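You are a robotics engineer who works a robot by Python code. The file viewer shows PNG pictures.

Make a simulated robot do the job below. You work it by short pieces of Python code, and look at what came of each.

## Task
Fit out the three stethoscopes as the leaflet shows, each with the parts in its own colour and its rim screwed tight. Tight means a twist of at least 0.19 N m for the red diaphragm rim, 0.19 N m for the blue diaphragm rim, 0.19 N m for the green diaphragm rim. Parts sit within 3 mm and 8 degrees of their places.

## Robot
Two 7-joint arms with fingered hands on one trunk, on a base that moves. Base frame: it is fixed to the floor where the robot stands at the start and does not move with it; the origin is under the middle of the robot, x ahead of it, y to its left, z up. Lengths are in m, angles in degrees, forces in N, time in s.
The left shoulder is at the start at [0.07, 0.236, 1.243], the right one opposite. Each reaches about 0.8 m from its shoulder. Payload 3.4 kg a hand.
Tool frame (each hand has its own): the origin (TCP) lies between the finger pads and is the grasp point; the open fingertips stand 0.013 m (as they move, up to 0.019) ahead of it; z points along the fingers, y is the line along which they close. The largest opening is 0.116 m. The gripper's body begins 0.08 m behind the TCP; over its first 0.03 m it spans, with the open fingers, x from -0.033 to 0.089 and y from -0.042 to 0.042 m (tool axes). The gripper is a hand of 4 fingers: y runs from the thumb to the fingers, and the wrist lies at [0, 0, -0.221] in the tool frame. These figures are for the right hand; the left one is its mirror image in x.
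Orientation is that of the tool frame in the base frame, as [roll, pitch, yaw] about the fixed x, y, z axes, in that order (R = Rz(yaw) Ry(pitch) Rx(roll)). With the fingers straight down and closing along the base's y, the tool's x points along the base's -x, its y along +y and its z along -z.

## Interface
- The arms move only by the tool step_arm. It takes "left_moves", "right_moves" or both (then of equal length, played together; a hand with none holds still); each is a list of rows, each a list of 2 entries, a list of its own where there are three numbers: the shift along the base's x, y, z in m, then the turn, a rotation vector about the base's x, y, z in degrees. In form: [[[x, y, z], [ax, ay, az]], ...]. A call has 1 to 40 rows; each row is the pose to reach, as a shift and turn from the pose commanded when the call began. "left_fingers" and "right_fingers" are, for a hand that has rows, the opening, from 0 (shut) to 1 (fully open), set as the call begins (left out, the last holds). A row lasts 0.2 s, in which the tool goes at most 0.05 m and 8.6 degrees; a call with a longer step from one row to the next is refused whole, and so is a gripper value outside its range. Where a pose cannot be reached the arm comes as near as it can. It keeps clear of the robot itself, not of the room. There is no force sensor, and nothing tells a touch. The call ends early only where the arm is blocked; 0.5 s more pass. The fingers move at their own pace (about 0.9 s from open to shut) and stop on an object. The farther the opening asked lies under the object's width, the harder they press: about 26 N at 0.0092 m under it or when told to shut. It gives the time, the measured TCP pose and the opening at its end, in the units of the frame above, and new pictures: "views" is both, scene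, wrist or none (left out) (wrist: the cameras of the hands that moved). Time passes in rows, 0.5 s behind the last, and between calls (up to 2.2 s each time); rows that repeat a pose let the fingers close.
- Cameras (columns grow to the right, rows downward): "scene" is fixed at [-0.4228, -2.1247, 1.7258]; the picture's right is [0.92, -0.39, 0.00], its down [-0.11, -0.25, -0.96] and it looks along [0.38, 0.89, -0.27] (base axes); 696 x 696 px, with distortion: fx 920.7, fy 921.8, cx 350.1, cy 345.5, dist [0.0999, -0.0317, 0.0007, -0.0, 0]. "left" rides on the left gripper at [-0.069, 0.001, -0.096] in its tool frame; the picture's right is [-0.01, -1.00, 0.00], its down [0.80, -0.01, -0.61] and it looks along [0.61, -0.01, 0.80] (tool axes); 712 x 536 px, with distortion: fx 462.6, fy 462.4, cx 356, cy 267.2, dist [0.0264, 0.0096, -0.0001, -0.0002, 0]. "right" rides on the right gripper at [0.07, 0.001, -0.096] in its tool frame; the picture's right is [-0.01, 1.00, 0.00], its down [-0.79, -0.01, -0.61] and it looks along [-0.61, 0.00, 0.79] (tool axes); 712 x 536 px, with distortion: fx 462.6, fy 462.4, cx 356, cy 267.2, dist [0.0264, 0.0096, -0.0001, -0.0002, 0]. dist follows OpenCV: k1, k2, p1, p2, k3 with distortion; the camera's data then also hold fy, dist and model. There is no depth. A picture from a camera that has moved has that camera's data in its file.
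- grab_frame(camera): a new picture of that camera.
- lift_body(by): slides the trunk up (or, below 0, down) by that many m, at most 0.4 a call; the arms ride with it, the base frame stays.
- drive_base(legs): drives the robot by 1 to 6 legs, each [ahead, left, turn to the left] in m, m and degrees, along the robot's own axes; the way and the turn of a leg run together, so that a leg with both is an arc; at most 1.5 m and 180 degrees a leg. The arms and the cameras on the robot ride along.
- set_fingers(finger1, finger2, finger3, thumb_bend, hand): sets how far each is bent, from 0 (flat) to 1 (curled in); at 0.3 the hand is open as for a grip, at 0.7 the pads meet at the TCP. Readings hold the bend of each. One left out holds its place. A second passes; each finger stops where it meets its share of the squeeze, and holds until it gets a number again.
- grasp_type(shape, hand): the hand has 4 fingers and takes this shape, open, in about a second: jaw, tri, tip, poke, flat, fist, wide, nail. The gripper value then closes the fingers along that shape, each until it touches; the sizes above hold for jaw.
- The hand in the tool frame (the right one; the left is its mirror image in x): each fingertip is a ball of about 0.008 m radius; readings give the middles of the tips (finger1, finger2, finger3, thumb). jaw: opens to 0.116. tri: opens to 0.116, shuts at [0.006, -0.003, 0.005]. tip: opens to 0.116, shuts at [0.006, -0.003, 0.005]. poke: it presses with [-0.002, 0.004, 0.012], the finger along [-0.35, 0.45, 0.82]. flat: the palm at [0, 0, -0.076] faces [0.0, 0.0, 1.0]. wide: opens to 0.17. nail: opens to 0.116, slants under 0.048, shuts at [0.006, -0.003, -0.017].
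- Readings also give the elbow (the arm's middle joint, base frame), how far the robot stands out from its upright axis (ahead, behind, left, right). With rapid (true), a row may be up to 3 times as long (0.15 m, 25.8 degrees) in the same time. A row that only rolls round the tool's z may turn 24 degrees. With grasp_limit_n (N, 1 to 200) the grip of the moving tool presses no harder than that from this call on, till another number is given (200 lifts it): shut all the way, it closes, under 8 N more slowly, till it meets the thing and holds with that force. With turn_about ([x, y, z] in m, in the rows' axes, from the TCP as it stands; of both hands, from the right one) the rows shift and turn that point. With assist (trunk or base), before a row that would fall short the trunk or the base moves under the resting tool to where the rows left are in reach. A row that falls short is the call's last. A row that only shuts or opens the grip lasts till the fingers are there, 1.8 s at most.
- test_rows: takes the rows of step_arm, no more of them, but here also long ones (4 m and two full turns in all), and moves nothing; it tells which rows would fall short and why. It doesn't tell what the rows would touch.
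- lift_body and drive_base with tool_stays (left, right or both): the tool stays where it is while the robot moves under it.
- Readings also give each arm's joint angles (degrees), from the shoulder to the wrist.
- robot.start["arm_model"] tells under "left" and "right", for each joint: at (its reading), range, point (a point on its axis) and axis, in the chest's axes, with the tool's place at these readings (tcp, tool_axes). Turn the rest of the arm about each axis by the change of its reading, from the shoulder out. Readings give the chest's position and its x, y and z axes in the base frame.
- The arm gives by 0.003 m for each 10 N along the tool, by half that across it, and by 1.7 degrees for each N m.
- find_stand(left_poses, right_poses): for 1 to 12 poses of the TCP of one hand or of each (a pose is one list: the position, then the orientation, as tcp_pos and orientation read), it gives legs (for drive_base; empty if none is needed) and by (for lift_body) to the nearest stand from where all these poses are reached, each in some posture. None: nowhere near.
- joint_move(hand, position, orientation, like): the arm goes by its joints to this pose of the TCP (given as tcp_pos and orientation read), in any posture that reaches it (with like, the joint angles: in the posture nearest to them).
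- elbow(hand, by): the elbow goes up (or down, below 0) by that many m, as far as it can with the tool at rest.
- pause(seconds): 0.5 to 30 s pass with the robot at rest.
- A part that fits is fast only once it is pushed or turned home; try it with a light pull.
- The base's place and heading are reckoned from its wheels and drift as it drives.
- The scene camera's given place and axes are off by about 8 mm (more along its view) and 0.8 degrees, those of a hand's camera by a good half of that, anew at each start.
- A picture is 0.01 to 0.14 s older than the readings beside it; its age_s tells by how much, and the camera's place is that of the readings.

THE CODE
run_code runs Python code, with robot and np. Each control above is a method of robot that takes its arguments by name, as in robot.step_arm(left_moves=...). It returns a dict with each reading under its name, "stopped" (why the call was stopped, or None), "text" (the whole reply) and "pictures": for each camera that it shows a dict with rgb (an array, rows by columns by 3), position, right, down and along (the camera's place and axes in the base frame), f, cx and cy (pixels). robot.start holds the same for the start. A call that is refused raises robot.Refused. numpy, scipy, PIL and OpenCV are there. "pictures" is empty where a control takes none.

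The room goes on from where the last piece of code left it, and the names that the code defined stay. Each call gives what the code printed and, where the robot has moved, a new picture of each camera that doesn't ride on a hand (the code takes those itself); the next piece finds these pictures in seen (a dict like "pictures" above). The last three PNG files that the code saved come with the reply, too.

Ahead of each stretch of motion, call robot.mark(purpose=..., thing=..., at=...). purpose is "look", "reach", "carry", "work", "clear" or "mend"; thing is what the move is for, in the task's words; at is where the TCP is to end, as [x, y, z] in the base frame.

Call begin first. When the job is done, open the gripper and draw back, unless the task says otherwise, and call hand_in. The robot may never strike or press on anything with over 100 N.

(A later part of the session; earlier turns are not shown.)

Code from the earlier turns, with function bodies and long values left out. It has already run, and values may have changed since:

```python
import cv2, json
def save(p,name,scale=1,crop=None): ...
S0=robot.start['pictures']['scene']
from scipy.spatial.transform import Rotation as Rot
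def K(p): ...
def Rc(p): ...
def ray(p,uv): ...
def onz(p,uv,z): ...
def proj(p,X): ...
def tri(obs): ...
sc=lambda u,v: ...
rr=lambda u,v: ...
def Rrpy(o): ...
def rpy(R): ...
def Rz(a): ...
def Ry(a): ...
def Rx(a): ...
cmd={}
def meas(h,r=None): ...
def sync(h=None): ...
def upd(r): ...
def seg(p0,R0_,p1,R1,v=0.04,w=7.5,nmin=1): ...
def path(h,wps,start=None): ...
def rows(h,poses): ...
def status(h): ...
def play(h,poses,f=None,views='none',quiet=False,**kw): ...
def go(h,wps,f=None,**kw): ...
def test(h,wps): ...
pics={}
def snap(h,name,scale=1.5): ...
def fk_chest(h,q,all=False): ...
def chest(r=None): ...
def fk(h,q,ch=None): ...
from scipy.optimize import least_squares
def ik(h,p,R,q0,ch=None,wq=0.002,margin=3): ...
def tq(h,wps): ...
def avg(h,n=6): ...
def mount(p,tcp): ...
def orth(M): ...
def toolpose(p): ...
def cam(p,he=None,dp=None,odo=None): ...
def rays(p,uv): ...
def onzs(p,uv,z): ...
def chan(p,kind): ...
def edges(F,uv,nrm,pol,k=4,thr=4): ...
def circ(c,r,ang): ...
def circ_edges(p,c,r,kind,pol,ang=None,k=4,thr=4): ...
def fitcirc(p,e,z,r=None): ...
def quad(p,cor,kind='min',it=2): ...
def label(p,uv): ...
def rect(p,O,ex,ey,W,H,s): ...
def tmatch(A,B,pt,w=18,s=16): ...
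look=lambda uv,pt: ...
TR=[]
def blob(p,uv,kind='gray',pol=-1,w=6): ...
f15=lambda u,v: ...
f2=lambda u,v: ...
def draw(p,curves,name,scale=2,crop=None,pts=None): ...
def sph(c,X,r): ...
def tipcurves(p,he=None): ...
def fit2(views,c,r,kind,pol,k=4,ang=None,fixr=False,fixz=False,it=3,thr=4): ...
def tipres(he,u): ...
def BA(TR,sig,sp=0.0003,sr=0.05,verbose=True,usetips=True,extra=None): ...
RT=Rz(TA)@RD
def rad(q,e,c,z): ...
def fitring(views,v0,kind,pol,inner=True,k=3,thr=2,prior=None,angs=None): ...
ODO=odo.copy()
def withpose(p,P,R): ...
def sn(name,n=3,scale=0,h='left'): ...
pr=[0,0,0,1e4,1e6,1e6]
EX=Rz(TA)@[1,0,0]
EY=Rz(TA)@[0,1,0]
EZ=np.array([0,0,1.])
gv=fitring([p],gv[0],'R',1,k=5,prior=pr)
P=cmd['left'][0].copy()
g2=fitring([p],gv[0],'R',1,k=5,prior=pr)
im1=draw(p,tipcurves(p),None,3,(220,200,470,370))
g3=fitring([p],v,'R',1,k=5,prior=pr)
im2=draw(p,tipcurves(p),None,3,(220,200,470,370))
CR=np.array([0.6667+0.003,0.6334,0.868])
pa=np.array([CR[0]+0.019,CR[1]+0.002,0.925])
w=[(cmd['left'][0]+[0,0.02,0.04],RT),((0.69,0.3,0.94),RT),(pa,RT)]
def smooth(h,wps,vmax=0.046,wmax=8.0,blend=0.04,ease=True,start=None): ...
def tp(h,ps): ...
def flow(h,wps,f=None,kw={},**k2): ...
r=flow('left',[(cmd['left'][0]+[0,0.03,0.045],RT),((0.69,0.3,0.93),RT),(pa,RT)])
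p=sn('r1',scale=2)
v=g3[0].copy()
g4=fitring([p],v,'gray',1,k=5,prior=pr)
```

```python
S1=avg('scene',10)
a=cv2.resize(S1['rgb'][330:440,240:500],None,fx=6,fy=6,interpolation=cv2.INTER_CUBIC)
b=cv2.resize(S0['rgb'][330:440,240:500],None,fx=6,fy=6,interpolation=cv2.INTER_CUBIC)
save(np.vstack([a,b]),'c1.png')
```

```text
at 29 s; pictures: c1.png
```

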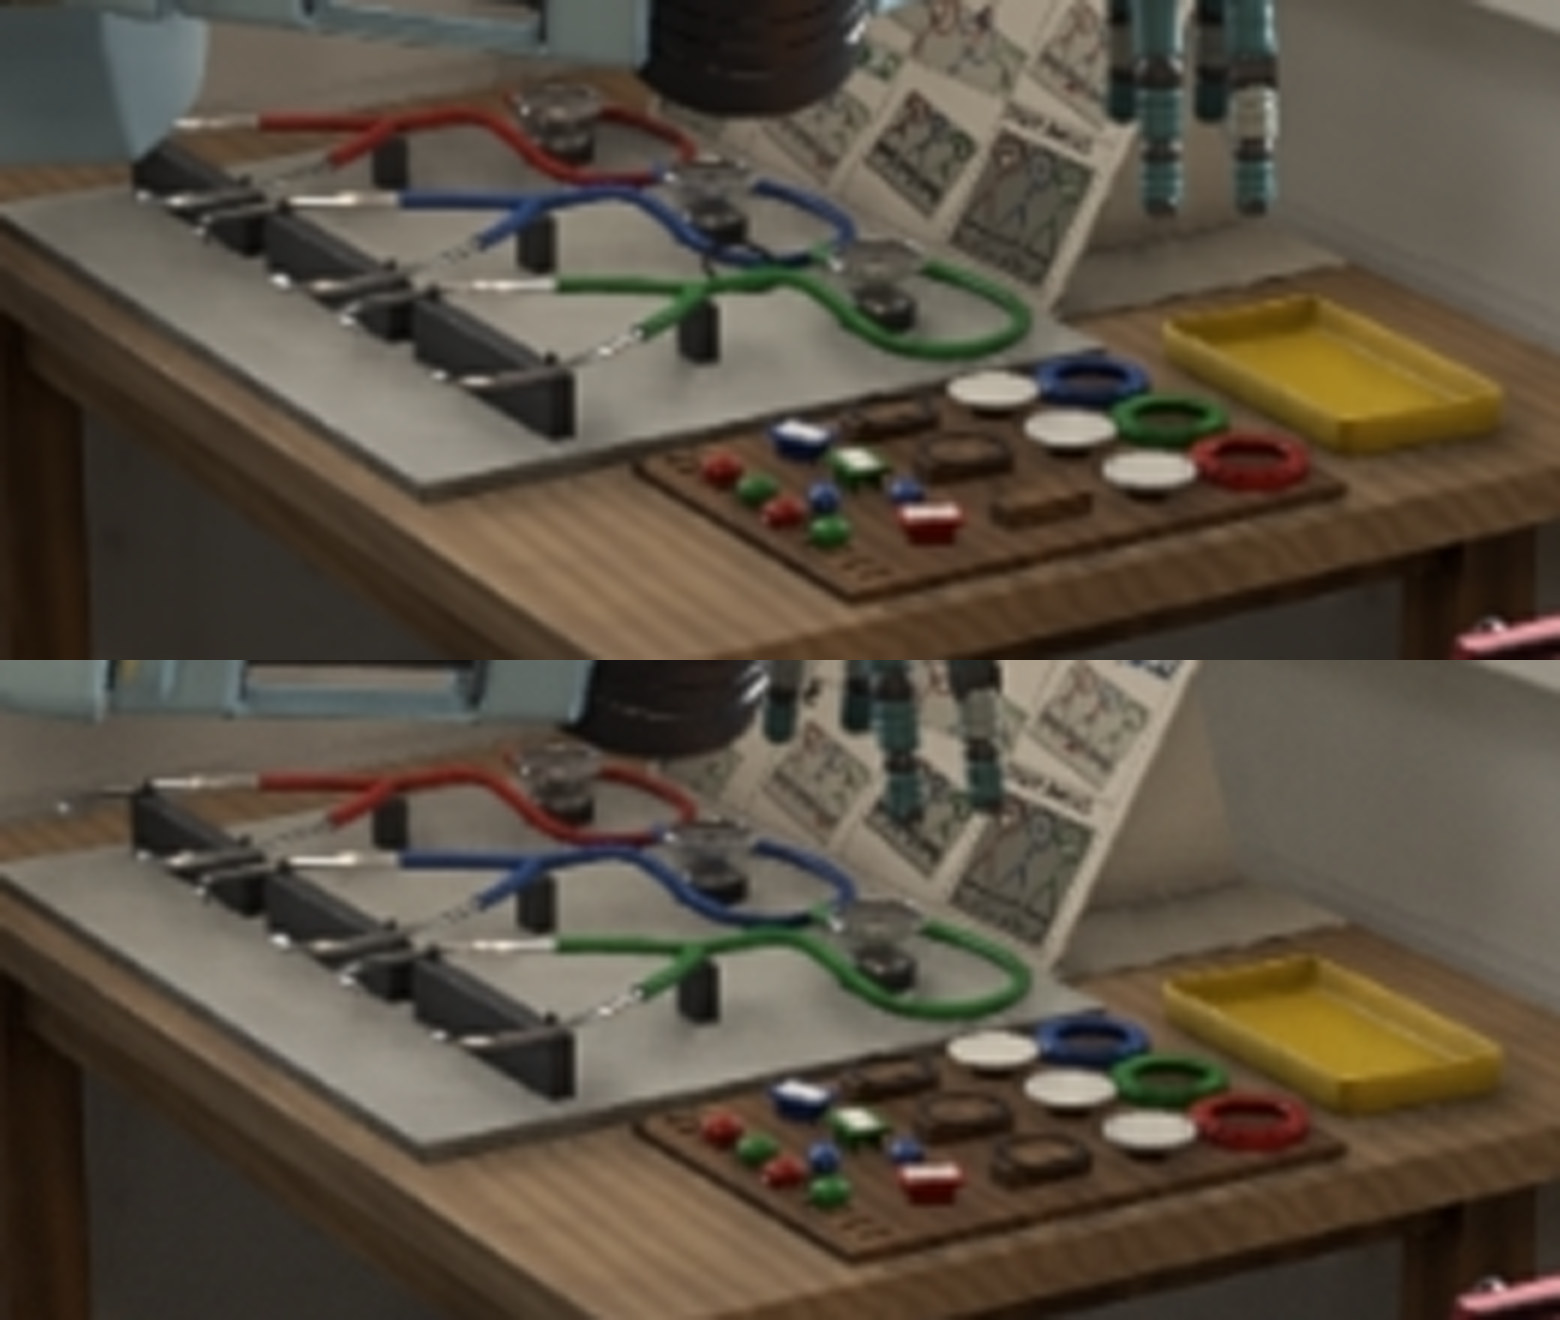

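```python
r1=pics['r1']; 
hc=blob(r1,(681/2,434/2),w=10); print(hc, onz(cam(r1),hc,0.867))
print(onz(cam(r1),(681/2,434/2),0.868))
save(r1,'c1.png',9,(265,130,415,280))
print(onz(S1,(240+745/6,330+262/6),0.845),onz(S1,(240+710/6,330+168/6),0.874))
```

```text
[340.1238 216.8477] [0.6671 0.6347 0.867 ]
[0.6676 0.6346 0.868 ]
[0.7104 0.4295 0.845 ] [0.7241 0.5076 0.874 ]
at 29 s; pictures: c1.png
```

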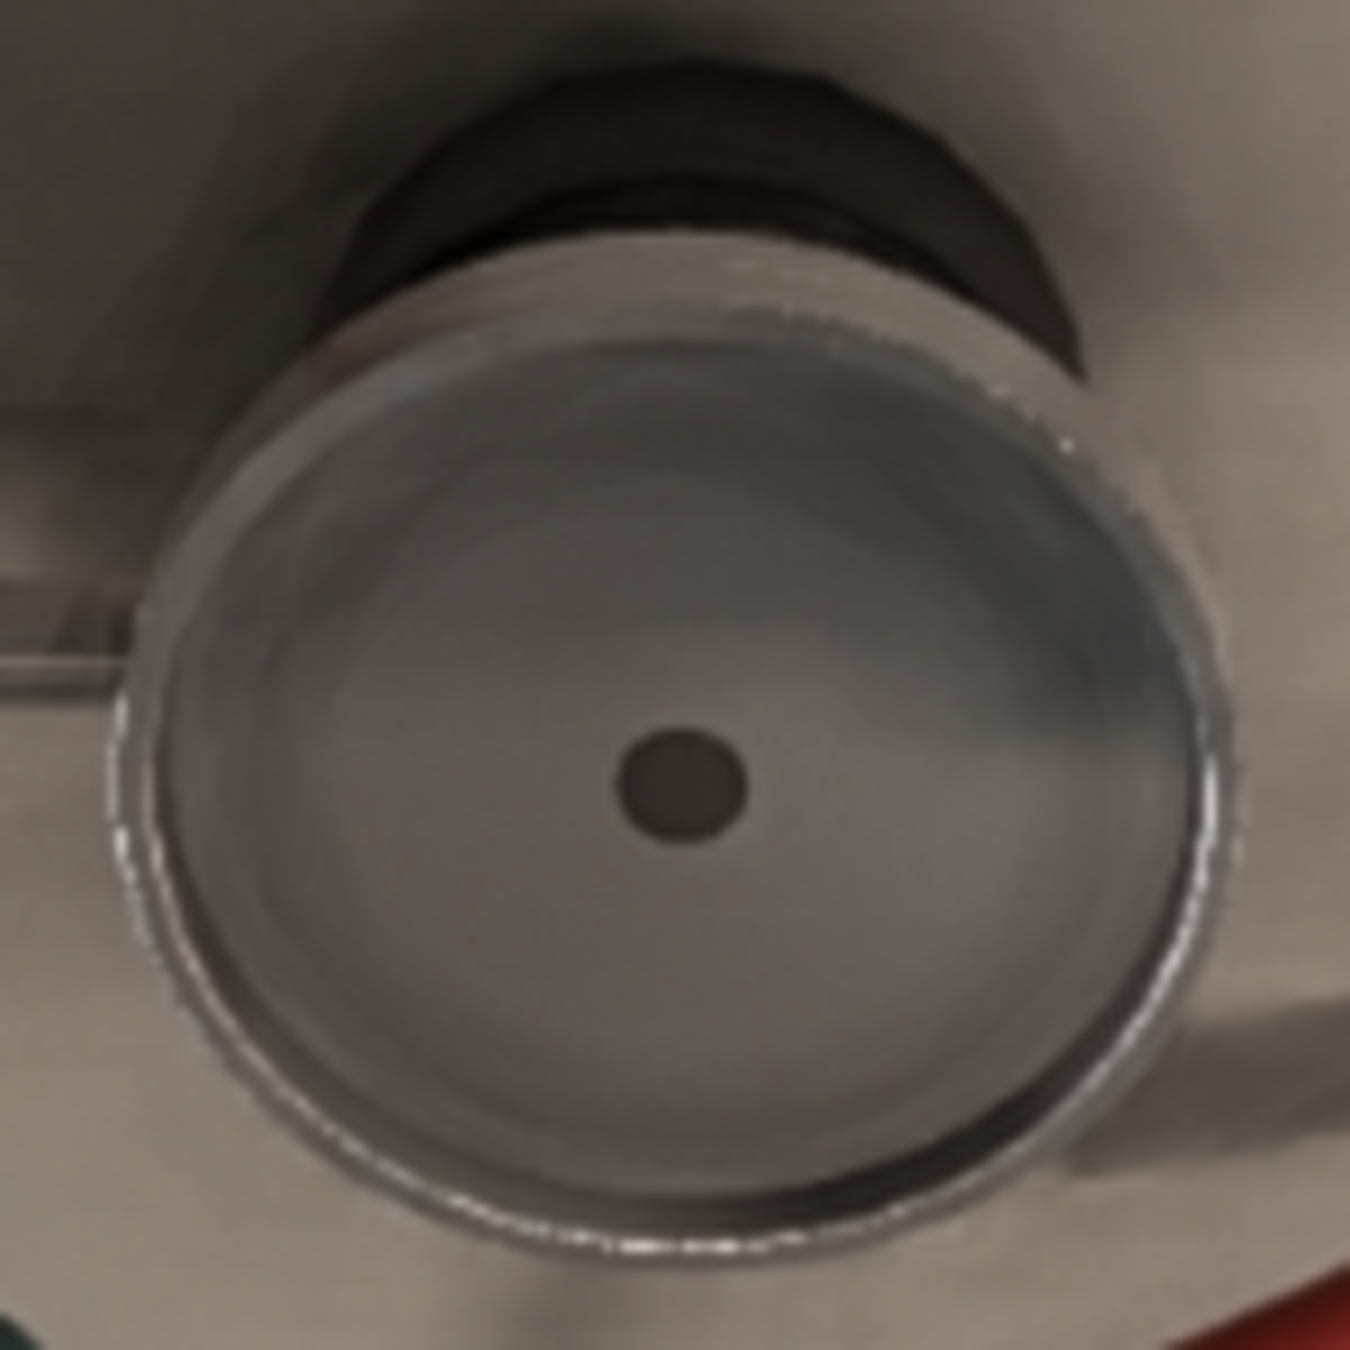

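```python
robot.mark(purpose='mend',thing='fallen gasket',at=[0.675,0.39,0.93])
r=upd(robot.grasp_type(shape='nail',hand='left'))
r=flow('left',[((0.68,0.395,0.925),RT)],f=0.40)
print(r['left_fingertips'],r['left_bend'])
p=sn('m1'); draw(p,tipcurves(p),'c1.png',2)
```

```text
left t=32.7 pos [0.6751 0.3953 0.9264] rpy [-179.7, 0.1, -172.9] err mm [-4.9  0.3  1.4] deg [-0.29 -0.14 -0.1 ] w 0.046 q [25.6, 93.2, -44.6, 100.0, -90.4, 70.6, -53.8] elb [0.4095, 0.5079, 1.2501] stopped None
[[-0.0194, 0.0281, -0.0147], [0.0193, 0.0282, -0.0144], [0.0186, -0.0273, -0.0138], [-0.0186, -0.0284, -0.0143]] [0.59, 0.58, 0.58, 0.48]
at 33 s; pictures: scene, c1.png
```

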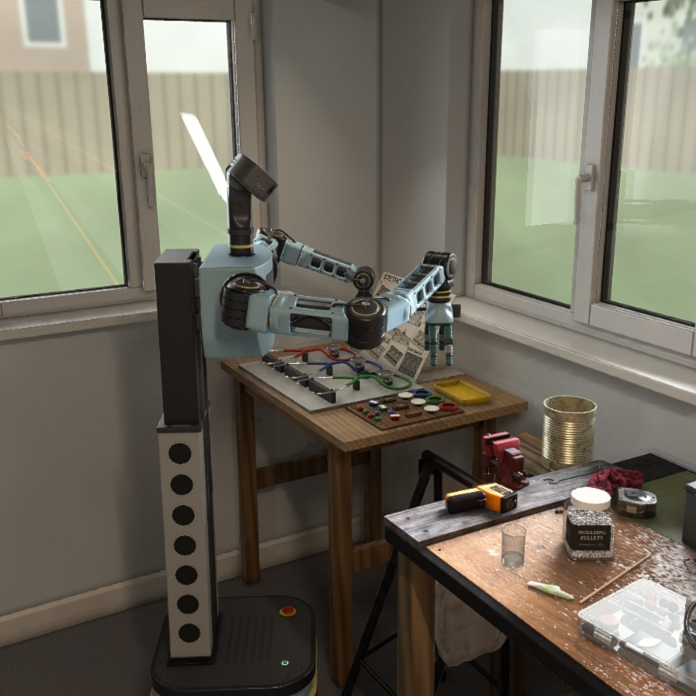

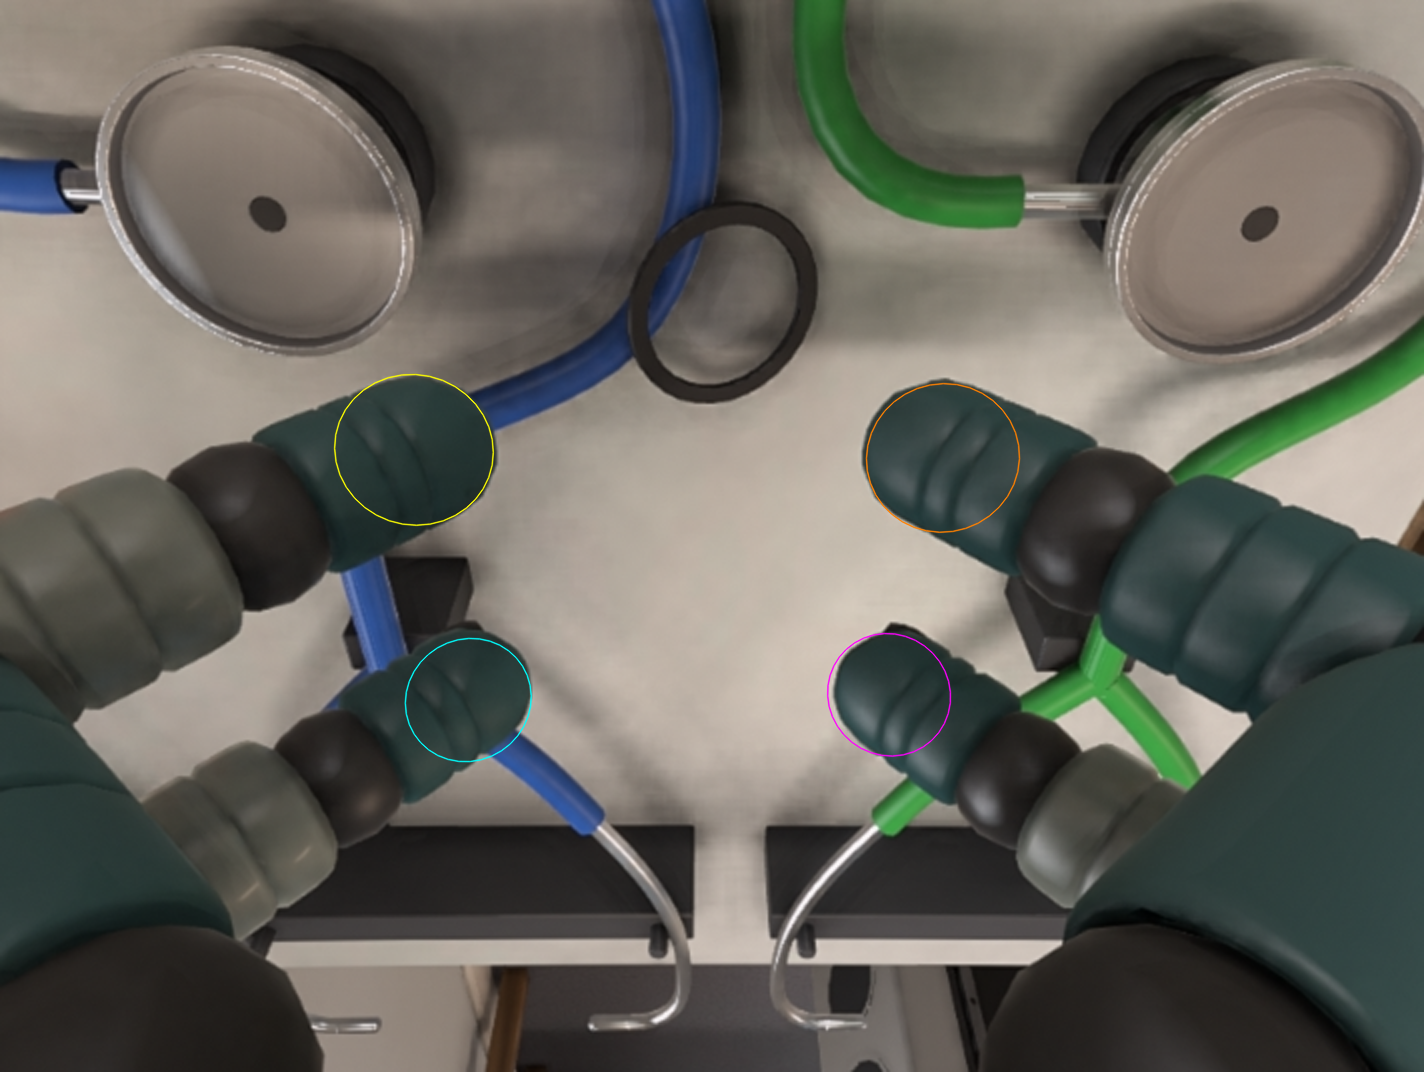

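```python
m1=pics['m1']
def basis(n):
    a=np.cross(n,[0,0,1.]) if abs(n[2])<0.9999 else np.array([1.,0,0]); a/=np.linalg.norm(a); return a,np.cross(n,a)
def circ3(c,n,r,ang):
    a,b=basis(n);t=np.radians(ang); return np.array(c)+r*(np.cos(t)[:,None]*a+np.sin(t)[:,None]*b)
def edges3(p,c,n,r,kind,pol,k=4,thr=2,ang=None,mask=None):
    ang=np.arange(0,360,4.) if ang is None else ang
    uv=proj(p,circ3(c,n,r,ang)); t=proj(p,circ3(c,n,r,ang+1))-proj(p,circ3(c,n,r,ang-1)); nn=np.c_[t[:,1],-t[:,0]]; nn/=np.linalg.norm(nn,axis=1,keepdims=True)
    nn*=np.sign(((proj(p,circ3(c,n,r*1.05,ang))-uv)*nn).sum(1))[:,None]
    e,ok=edges(chan(p,kind),uv,nn,pol,k,thr)
    if mask is not None: ok&=~mask[np.clip(e[:,1].round().astype(int),0,535),np.clip(e[:,0].round().astype(int),0,711)]
    return e[ok]
def rad3(q,e,c,n):
    d=rays(q,e);X=q['position']+d*(((c-q['position'])@n)/(d@n))[:,None]; return np.linalg.norm(X-c,axis=1)
def nrm(a,b): n=np.array([a,b,1.]);return n/np.linalg.norm(n)
def fmask(p,grow=3):
    im=p['rgb'].astype(float);m=((im[...,1]+im[...,2])/2-im[...,0])/(im.mean(2)+10)>0.2
    m&=(np.abs(im[...,1]-im[...,2])/(im.mean(2)+10)<0.25)
    return cv2.dilate(cv2.morphologyEx(m.astype(np.uint8),cv2.MORPH_OPEN,np.ones((3,3))),np.ones((2*grow+1,2*grow+1)))>0
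def fit3(views,v0,R=0.0217,r=0.0173,th=0.0011,kind='gray',pol=1,k=5,thr=2,wn=0.01,show=None):
    v=np.array(v0,float) # mid-plane centre xyz, slope a,b
    for it in range(4):
        E=[];n=nrm(*v[3:5])
        for p in views:
            q=cam(p);m=fmask(p);E.append((q,edges3(q,v[:3],n,R,kind,pol,k,thr,mask=m),edges3(q,v[:3],n,r,kind,-pol,k,thr,mask=m) if r else None))
        def f(u):
            n=nrm(*u[3:5]);o=[]
            for q,eo,ei in E:
                o.append((np.min([rad3(q,eo,u[:3]+n*th*t,n) for t in(-.5,0,.5)],0)-R)*1000)
                if r:o.append((np.max([rad3(q,ei,u[:3]+n*th*t,n) for t in(-.5,.5)],0)-r)*1000)
            return np.concatenate(o+[(u[3:5]-v0[3:5])*wn])
        s=least_squares(f,v,loss='soft_l1',f_scale=0.1,x_scale=[1e-3]*3+[.05,.05]);v=s.x;k=max(2,k*.65)
    if show:
        q=E[-1][0];uv=proj(q,v[:3])[0].astype(int);n=nrm(*v[3:5])
        draw(views[-1],[proj(q,circ3(v[:3]+n*th/2,n,x,np.arange(0,361,5))) for x in (R,r) if x],show,4,(max(0,uv[0]-150),max(0,uv[1]-110),uv[0]+150,uv[1]+110))
    return v,round(float(np.median(np.abs(s.fun))),3),len(s.fun)
c=onz(cam(m1),(723/2,301/2),0.838)
for a,b in [(0.1,-0.3),(-0.1,-0.3),(0.3,0.3)]: print(fit3([m1],np.r_[c,a,b],k=6))
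fr=fit3([m1],np.r_[c,0.1,-0.3],k=6,show='c1.png')[0]
for n,u in [('b',(267,214)),('g',(1260,223))]:
    h=blob(m1,np.array(u)/2,w=14);print(n,h,onz(cam(m1),h,0.867))
im=np.hstack([cv2.resize(x,None,fx=10,fy=10,interpolation=cv2.INTER_CUBIC) for x in (m1['rgb'][300:370,200:280],m1['rgb'][300:370,405:485])])
im2=np.hstack([cv2.resize(x,None,fx=10,fy=10,interpolation=cv2.INTER_CUBIC) for x in (r1['rgb'][260:330,205:285],r1['rgb'][260:330,400:480])])
save(np.vstack([im,im2]),'c2.png')
```

```text
(array([ 0.6747,  0.3876,  0.8416,  0.0601, -0.4422]), 0.095, 170)
(array([ 0.6747,  0.3876,  0.8415,  0.0606, -0.4424]), 0.095, 171)
(array([0.6753, 0.389 , 0.8405, 0.8801, 0.7674]), 0.172, 165)
b [133.523  106.5154] [0.6914 0.4676 0.867 ]
g [629.4823 111.3643] [0.7119 0.3023 0.867 ]
at 33 s; pictures: c1.png, c2.png
```

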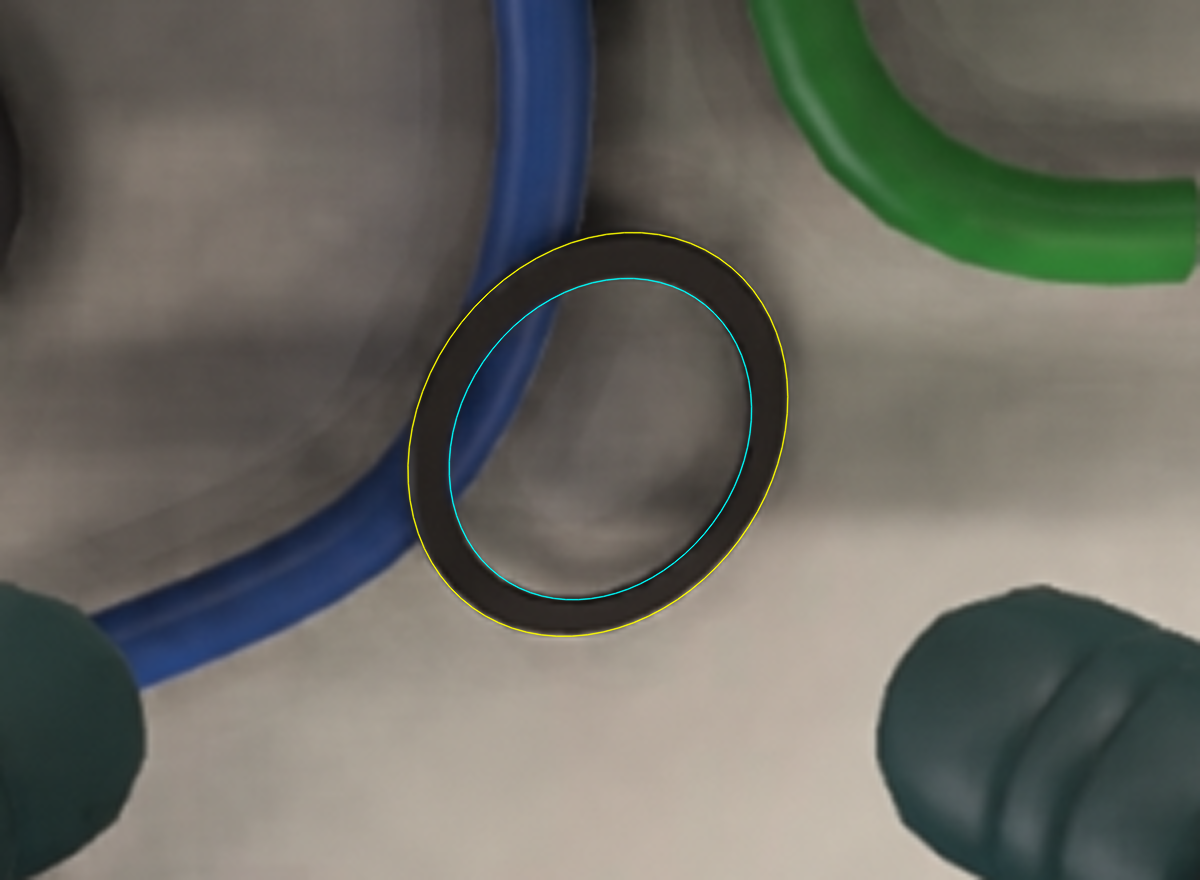

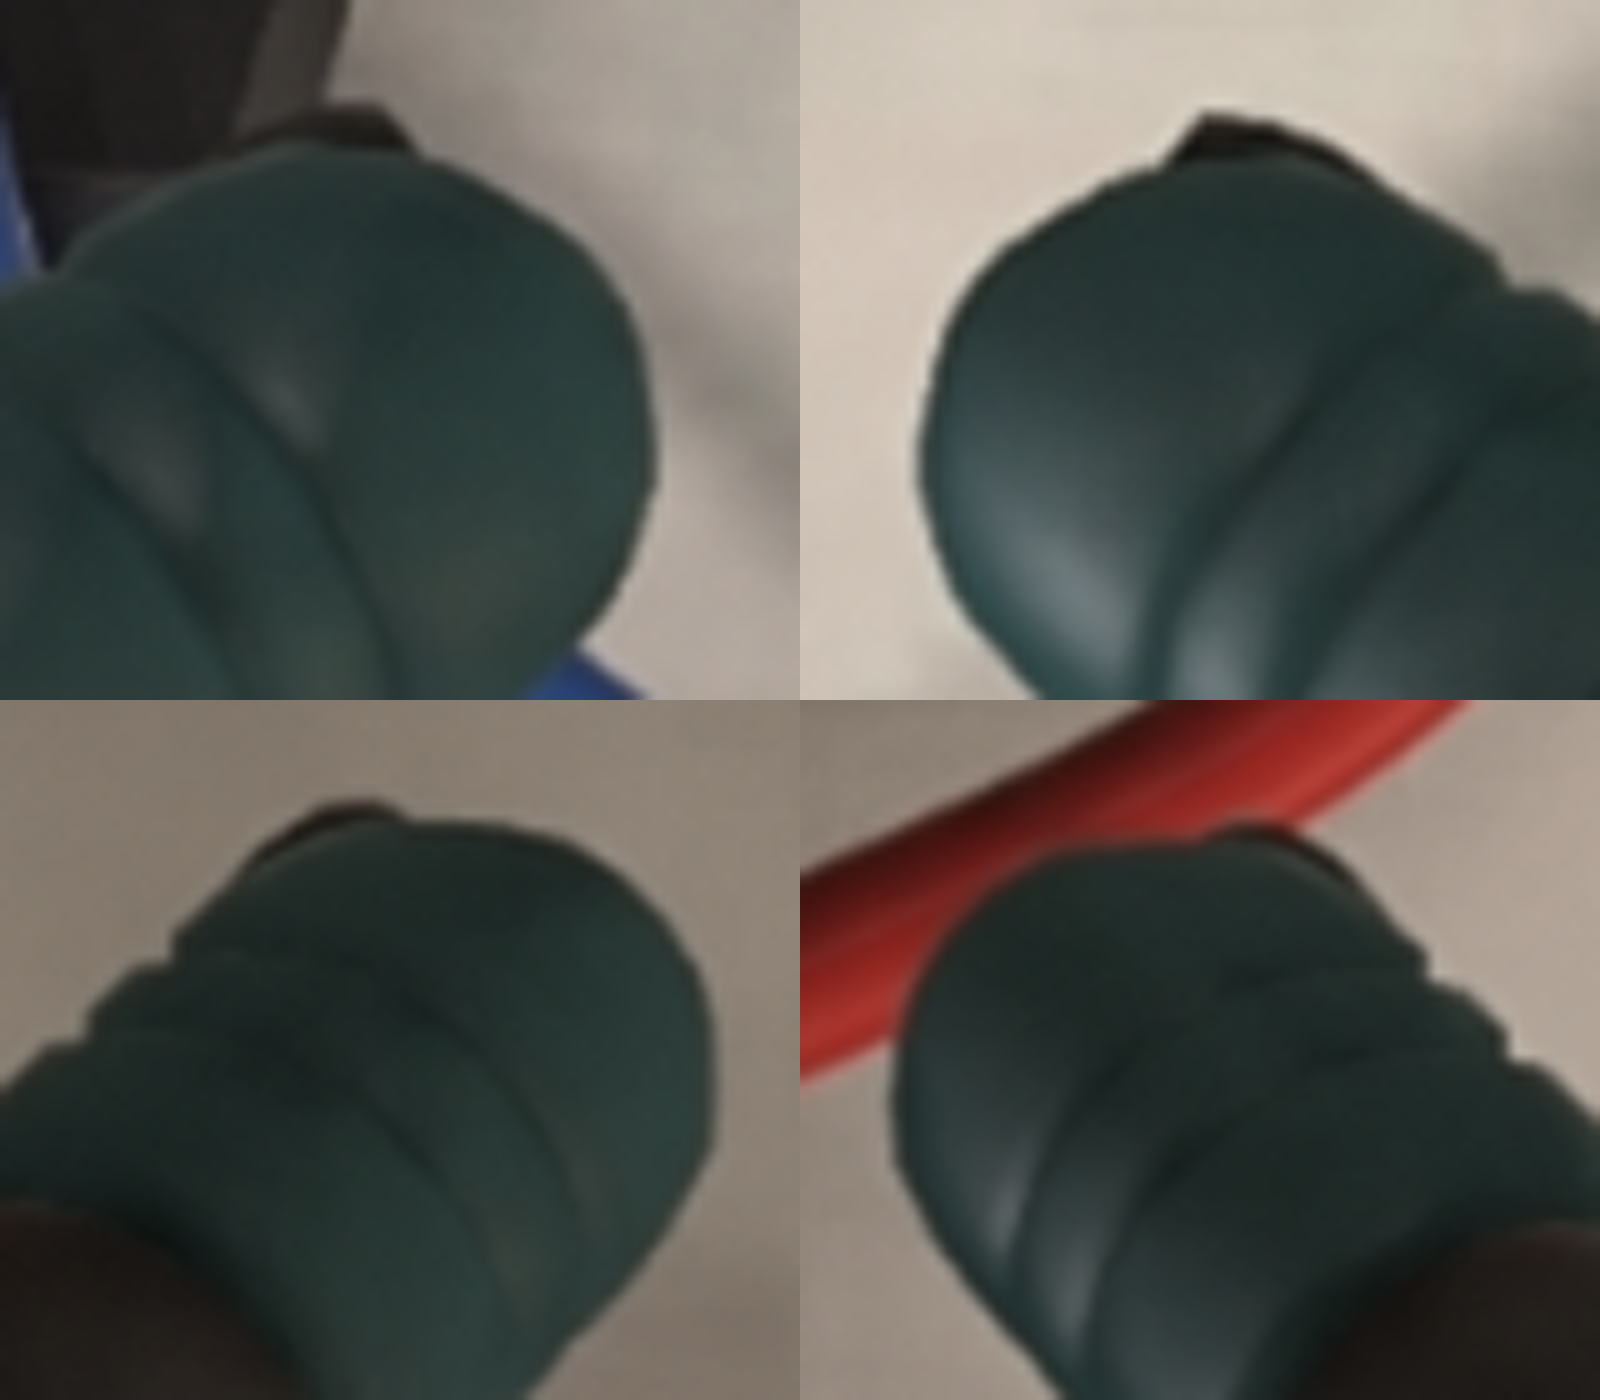

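```python
from scipy.ndimage import distance_transform_edt as edt
CHC={'g':np.array([0.7119,0.3023,0.867]),'b':np.array([0.6914,0.4676,0.867]),'r':np.array([0.6671,0.6347,0.867])}
def cmask(p,c):
    im=p['rgb'].astype(float);R,G_,B=im[...,0],im[...,1],im[...,2]
    if c=='r': return (R>1.9*G_)&(R>1.9*B)&(R>40)
    if c=='g': return (G_>1.35*R)&(G_>1.45*B)&(G_>30)
    if c=='b': return (B>1.5*R)&(B>1.25*G_)&(B>35)
vw=[]
for k,c,h in [('r1','r',hc),('m1','b',(133.52,106.52)),('m1','g',(629.48,111.36)),('a1','g',TR[-2]['a1']),('a3','g',TR[-2]['a3']),('a1','b',TR[-1]['a1']),('a3','b',TR[-1]['a3'])]:
    p=pics[k];q=cam(p,odo=ODO if k[0]=='a' else None); z=0.867 if k[0]!='a' else 0.869
    o=onz(q,h,z); m=cmask(p,c); sd=edt(~m)-edt(m)
    hand=fmask(p,8); hand[:,:1]=True
    yy,xx=np.mgrid[:536,:712]
    if k=='m1': hand|=(yy>215)&(np.abs(xx-350)>130)
    elif k=='r1': hand|=(yy>180)&(np.abs(xx-350)>110)
    else: hand|=(yy>150)&(np.abs(xx-345)>195)
    vw.append((q,o,sd,hand&~m))
us=np.arange(-0.17,0.08,0.002);vs_=np.arange(-0.085,0.085,0.002);zs=np.arange(-0.04,0.012,0.001)
U,V,Z=np.meshgrid(us,vs_,zs,indexing='ij');Pts=U.reshape(-1,1)*EX+V.reshape(-1,1)*EY+Z.reshape(-1,1)*EZ
sc_=np.zeros(len(Pts));cnt=np.zeros(len(Pts))
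for q,o,sd,hand in vw:
    X=Pts+o;uv=proj(q,X);ok=(uv[:,0]>0)&(uv[:,0]<711)&(uv[:,1]>0)&(uv[:,1]<535)
    iu=np.clip(uv[:,0].round().astype(int),0,711);iv=np.clip(uv[:,1].round().astype(int),0,535);ok&=~hand[iv,iu]
    d=sd[iv,iu]*((X-q['position'])@q['along'])/462*1000; sc_+=np.where(ok,np.minimum(d+4.2,12)**2,0);cnt+=ok
S=np.sqrt(sc_/np.maximum(cnt,1)).reshape(U.shape);S[cnt.reshape(U.shape)<3]=12
zb=zs[S.argmin(2)];Sm=S.min(2)
import matplotlib; matplotlib.use('Agg'); import matplotlib.pyplot as plt
plt.figure(figsize=(12,11));sel=Sm<2.3
ob=CHC['b'];
for dv in (0,-0.1667): plt.scatter(-(V[...,0][sel]+dv)*1e3,U[...,0][sel]*1e3,c=zb[sel]*1e3+36,cmap='jet',s=22,vmin=0,vmax=42)
plt.colorbar();X=circ3(fr[:3],nrm(*fr[3:]),0.0217,np.arange(0,360,8.))-ob
plt.scatter(-(X@EY)*1e3,(X@EX)*1e3,c=X[:,2]*1e3+36,cmap='jet',s=30,vmin=0,vmax=42,edgecolors='k')
for dv in (0,166.7): plt.gca().add_patch(plt.Circle((dv,0),24.3,fill=False))
plt.axis('equal');plt.grid();plt.savefig('c1.png',dpi=100)
TUBE=np.c_[U[...,0][sel],V[...,0][sel],zb[sel]]
```

```text
Traceback (most recent call last):
  File "code38", line 28, in <module>
    import matplotlib; matplotlib.use('Agg'); import matplotlib.pyplot as plt
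    ^^^^^^^^^^^^^^^^^
ModuleNotFoundError: No module named 'matplotlib'
at 33 s; pictures: none, as the robot has not moved
```

```python
sel=Sm<2.3
TUBE=np.c_[U[...,0][sel],V[...,0][sel],zb[sel]]
ob=CHC['b']
def mapimg():
    im=np.full((1100,1400,3),255,np.uint8)
    for k in range(-10,30): cv2.line(im,(int(300+k*80),0),(int(300+k*80),1100),(225,225,225));cv2.line(im,(0,int(340+k*80)),(1400,int(340+k*80)),(225,225,225))
    return im
px=lambda u,v:(int(round(300-v*4000)),int(round(340-u*4000)))
def col(z): return tuple(int(x) for x in cv2.applyColorMap(np.array([[np.clip((z*1e3+36)/42*255,0,255)]],np.uint8),cv2.COLORMAP_JET)[0,0][::-1])
im=mapimg()
for dv in (0,-0.1667):
    for u,v,z in TUBE: cv2.circle(im,px(u,v+dv),18,col(z),-1)
    for u,v,z in TUBE[::23]: cv2.putText(im,'%d'%(z*1e3+36),px(u,v+dv),0,0.5,(0,0,0))
    cv2.circle(im,px(0,dv),97,(0,0,0))
X=circ3(fr[:3],nrm(*fr[3:]),0.0217,np.arange(0,360,4.))-ob
for x in X: cv2.circle(im,px(x@EX,x@EY),4,col(x[2]),-1);cv2.circle(im,px(x@EX,x@EY),4,(0,0,0))
save(im,'c1.png')
```

```text
at 33 s; pictures: c1.png
```

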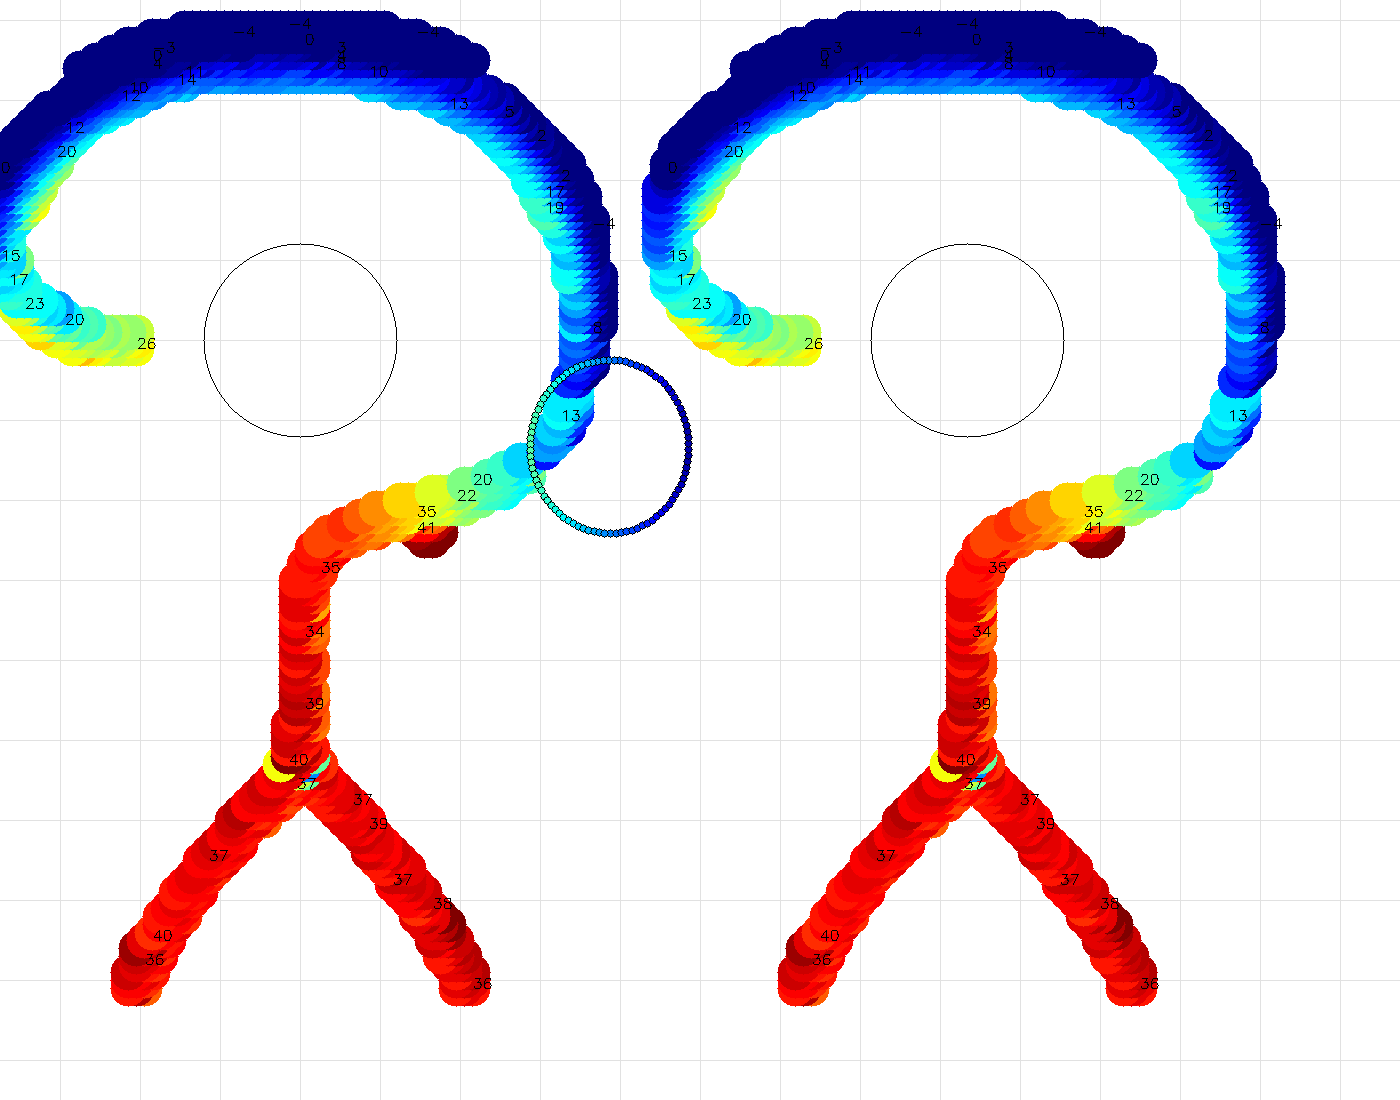

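```python
c=np.array([0.650,0.1555,0.8402])
robot.mark(purpose='reach',thing='gasket for the red stethoscope',at=list(c+0.019*EX-0.007*EZ))
r=flow('left',[((0.672,0.22,0.915),RT),(c+0.019*EX+0.02*EZ,RT)],f=0.41)
print(r['left_fingertips'],r['left_bend'])
p=sn('n1'); g=fit3([p],np.r_[c,0,0],kind='R',k=10,wn=300,show='c1.png');print(g)
draw(p,tipcurves(p),'c2.png',2)
```

```text
left t=34.8 pos [0.6656 0.1587 0.8598] rpy [-179.8, 0.1, -172.8] err mm [-3.3  0.8 -0.4] deg [-0.19 -0.12 -0.  ] w 0.046 q [38.1, 52.5, -52.8, 99.6, -119.6, 87.4, -24.4] elb [0.4834, 0.4036, 1.1091] stopped None
[[-0.0194, 0.0281, -0.0147], [0.0193, 0.0282, -0.0144], [0.0186, -0.0273, -0.0138], [-0.0186, -0.0284, -0.0143]] [0.59, 0.58, 0.58, 0.48]
(array([ 0.6496,  0.155 ,  0.8407, -0.    , -0.0001]), 0.085, 178)
at 35 s; pictures: scene, c1.png, c2.png
```

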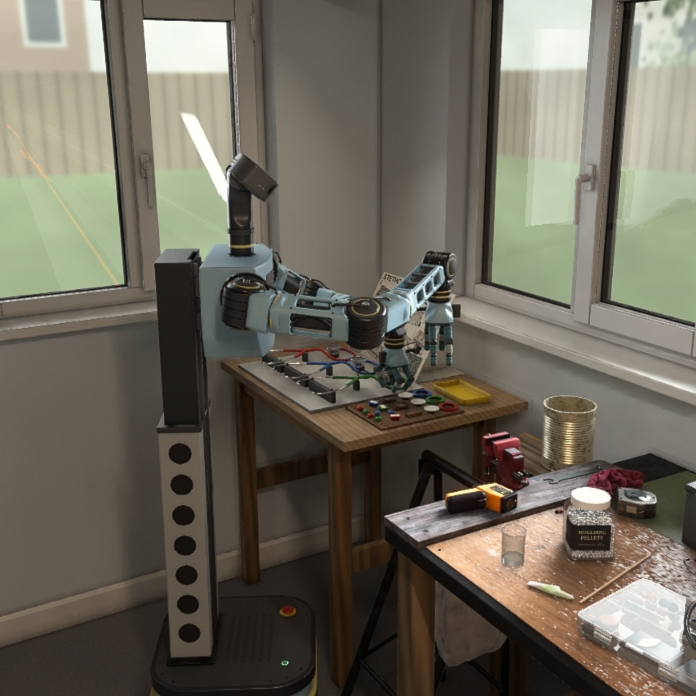

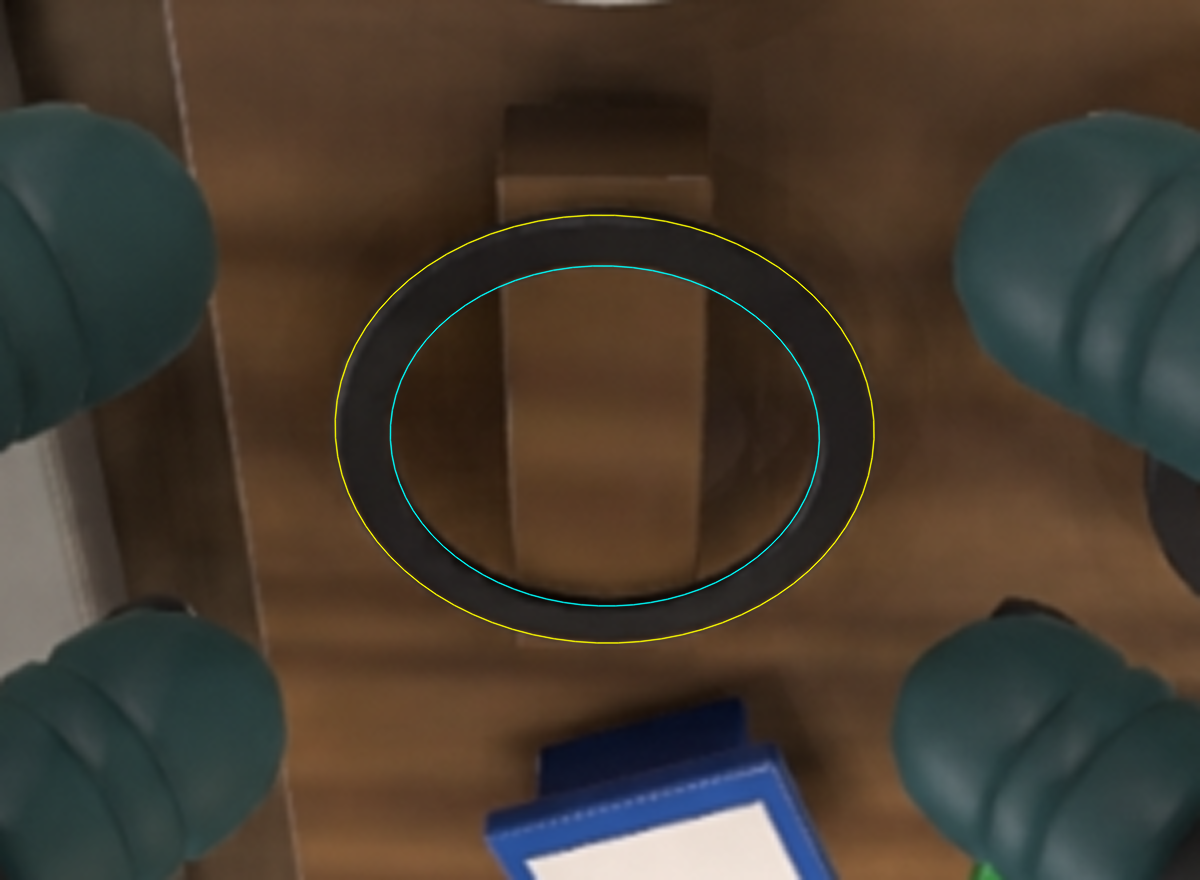

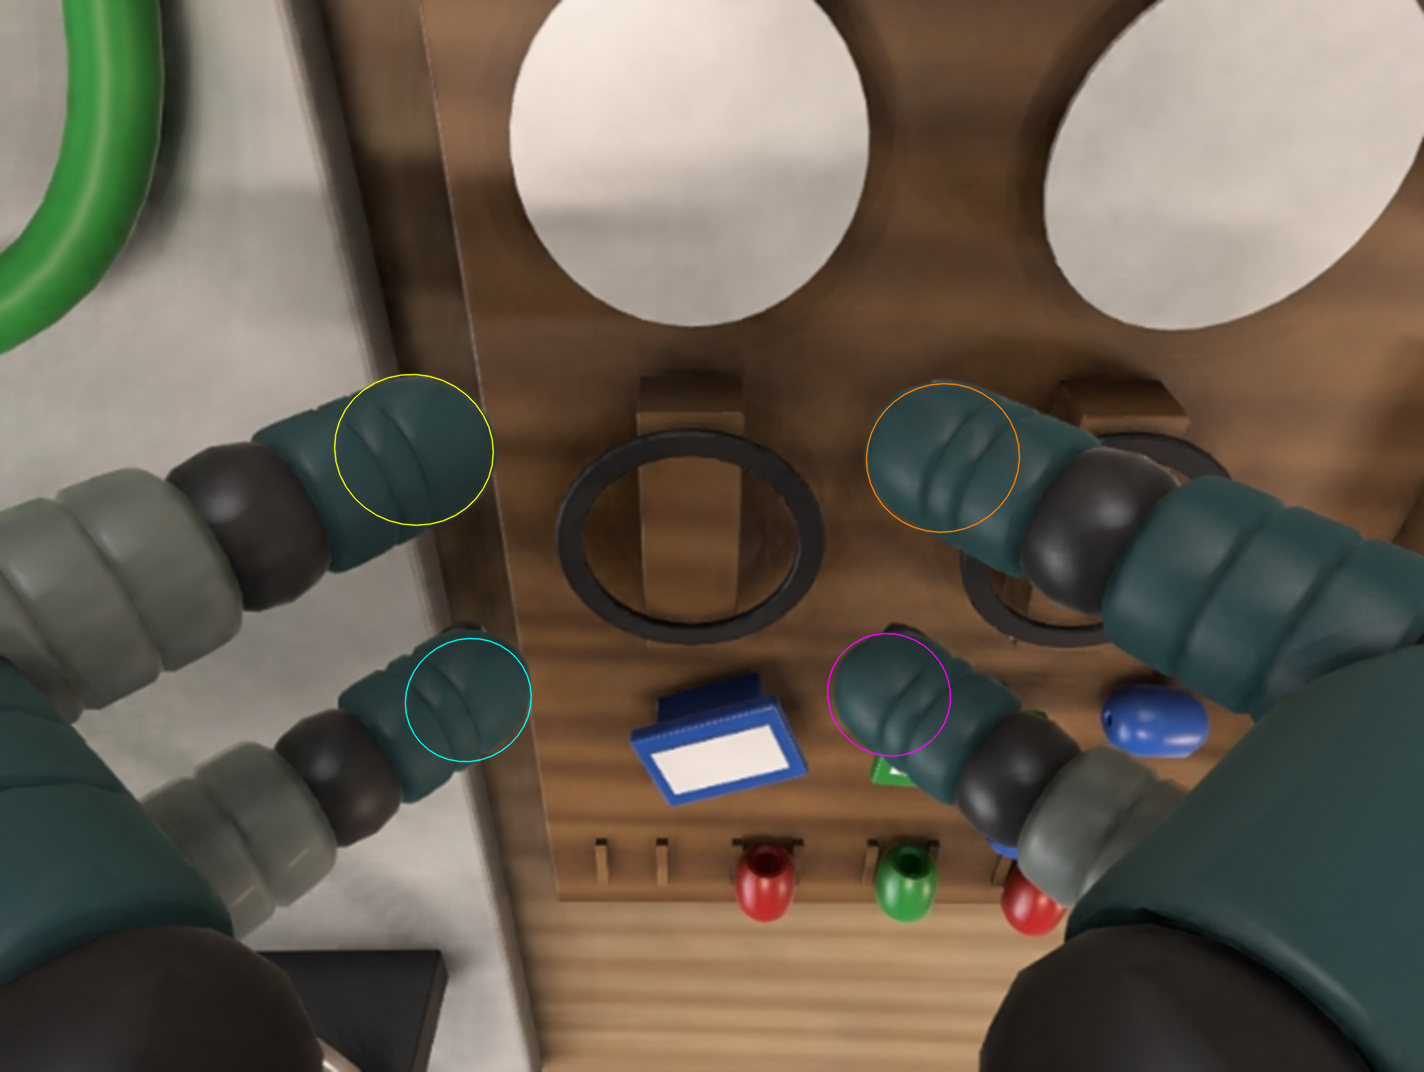

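```python
def intool(X): return cmd['left'][1].T@(np.array(X)[:3]-cmd['left'][0])
c=g[0][:3].copy()
tgt=c+0.019*EX+EZ*(0.0006+0.0002-0.0068)
r=go('left',[(tgt+[0,0,0.007],RT,dict(v=0.012)),(tgt,RT,dict(v=0.007))])
p=sn('n2'); g=fit3([p],g[0],kind='R',k=5,wn=300,show='c1.png');print(g,intool(g[0]))
```

```text
left t=35.9 pos [0.6646 0.1581 0.8367] rpy [-179.7, 0.1, -172.9] err mm [-3.8  0.7  2. ] deg [-0.29 -0.14 -0.1 ] w 0.046 q [36.8, 51.2, -54.1, 96.8, -121.3, 84.3, -25.2] elb [0.4803, 0.3988, 1.1012] stopped None
(array([ 0.6492,  0.155 ,  0.8391, -0.0001, -0.0003]), 0.063, 176) [ 0.0193  0.0001 -0.0044]
at 36 s; pictures: scene, c1.png
```

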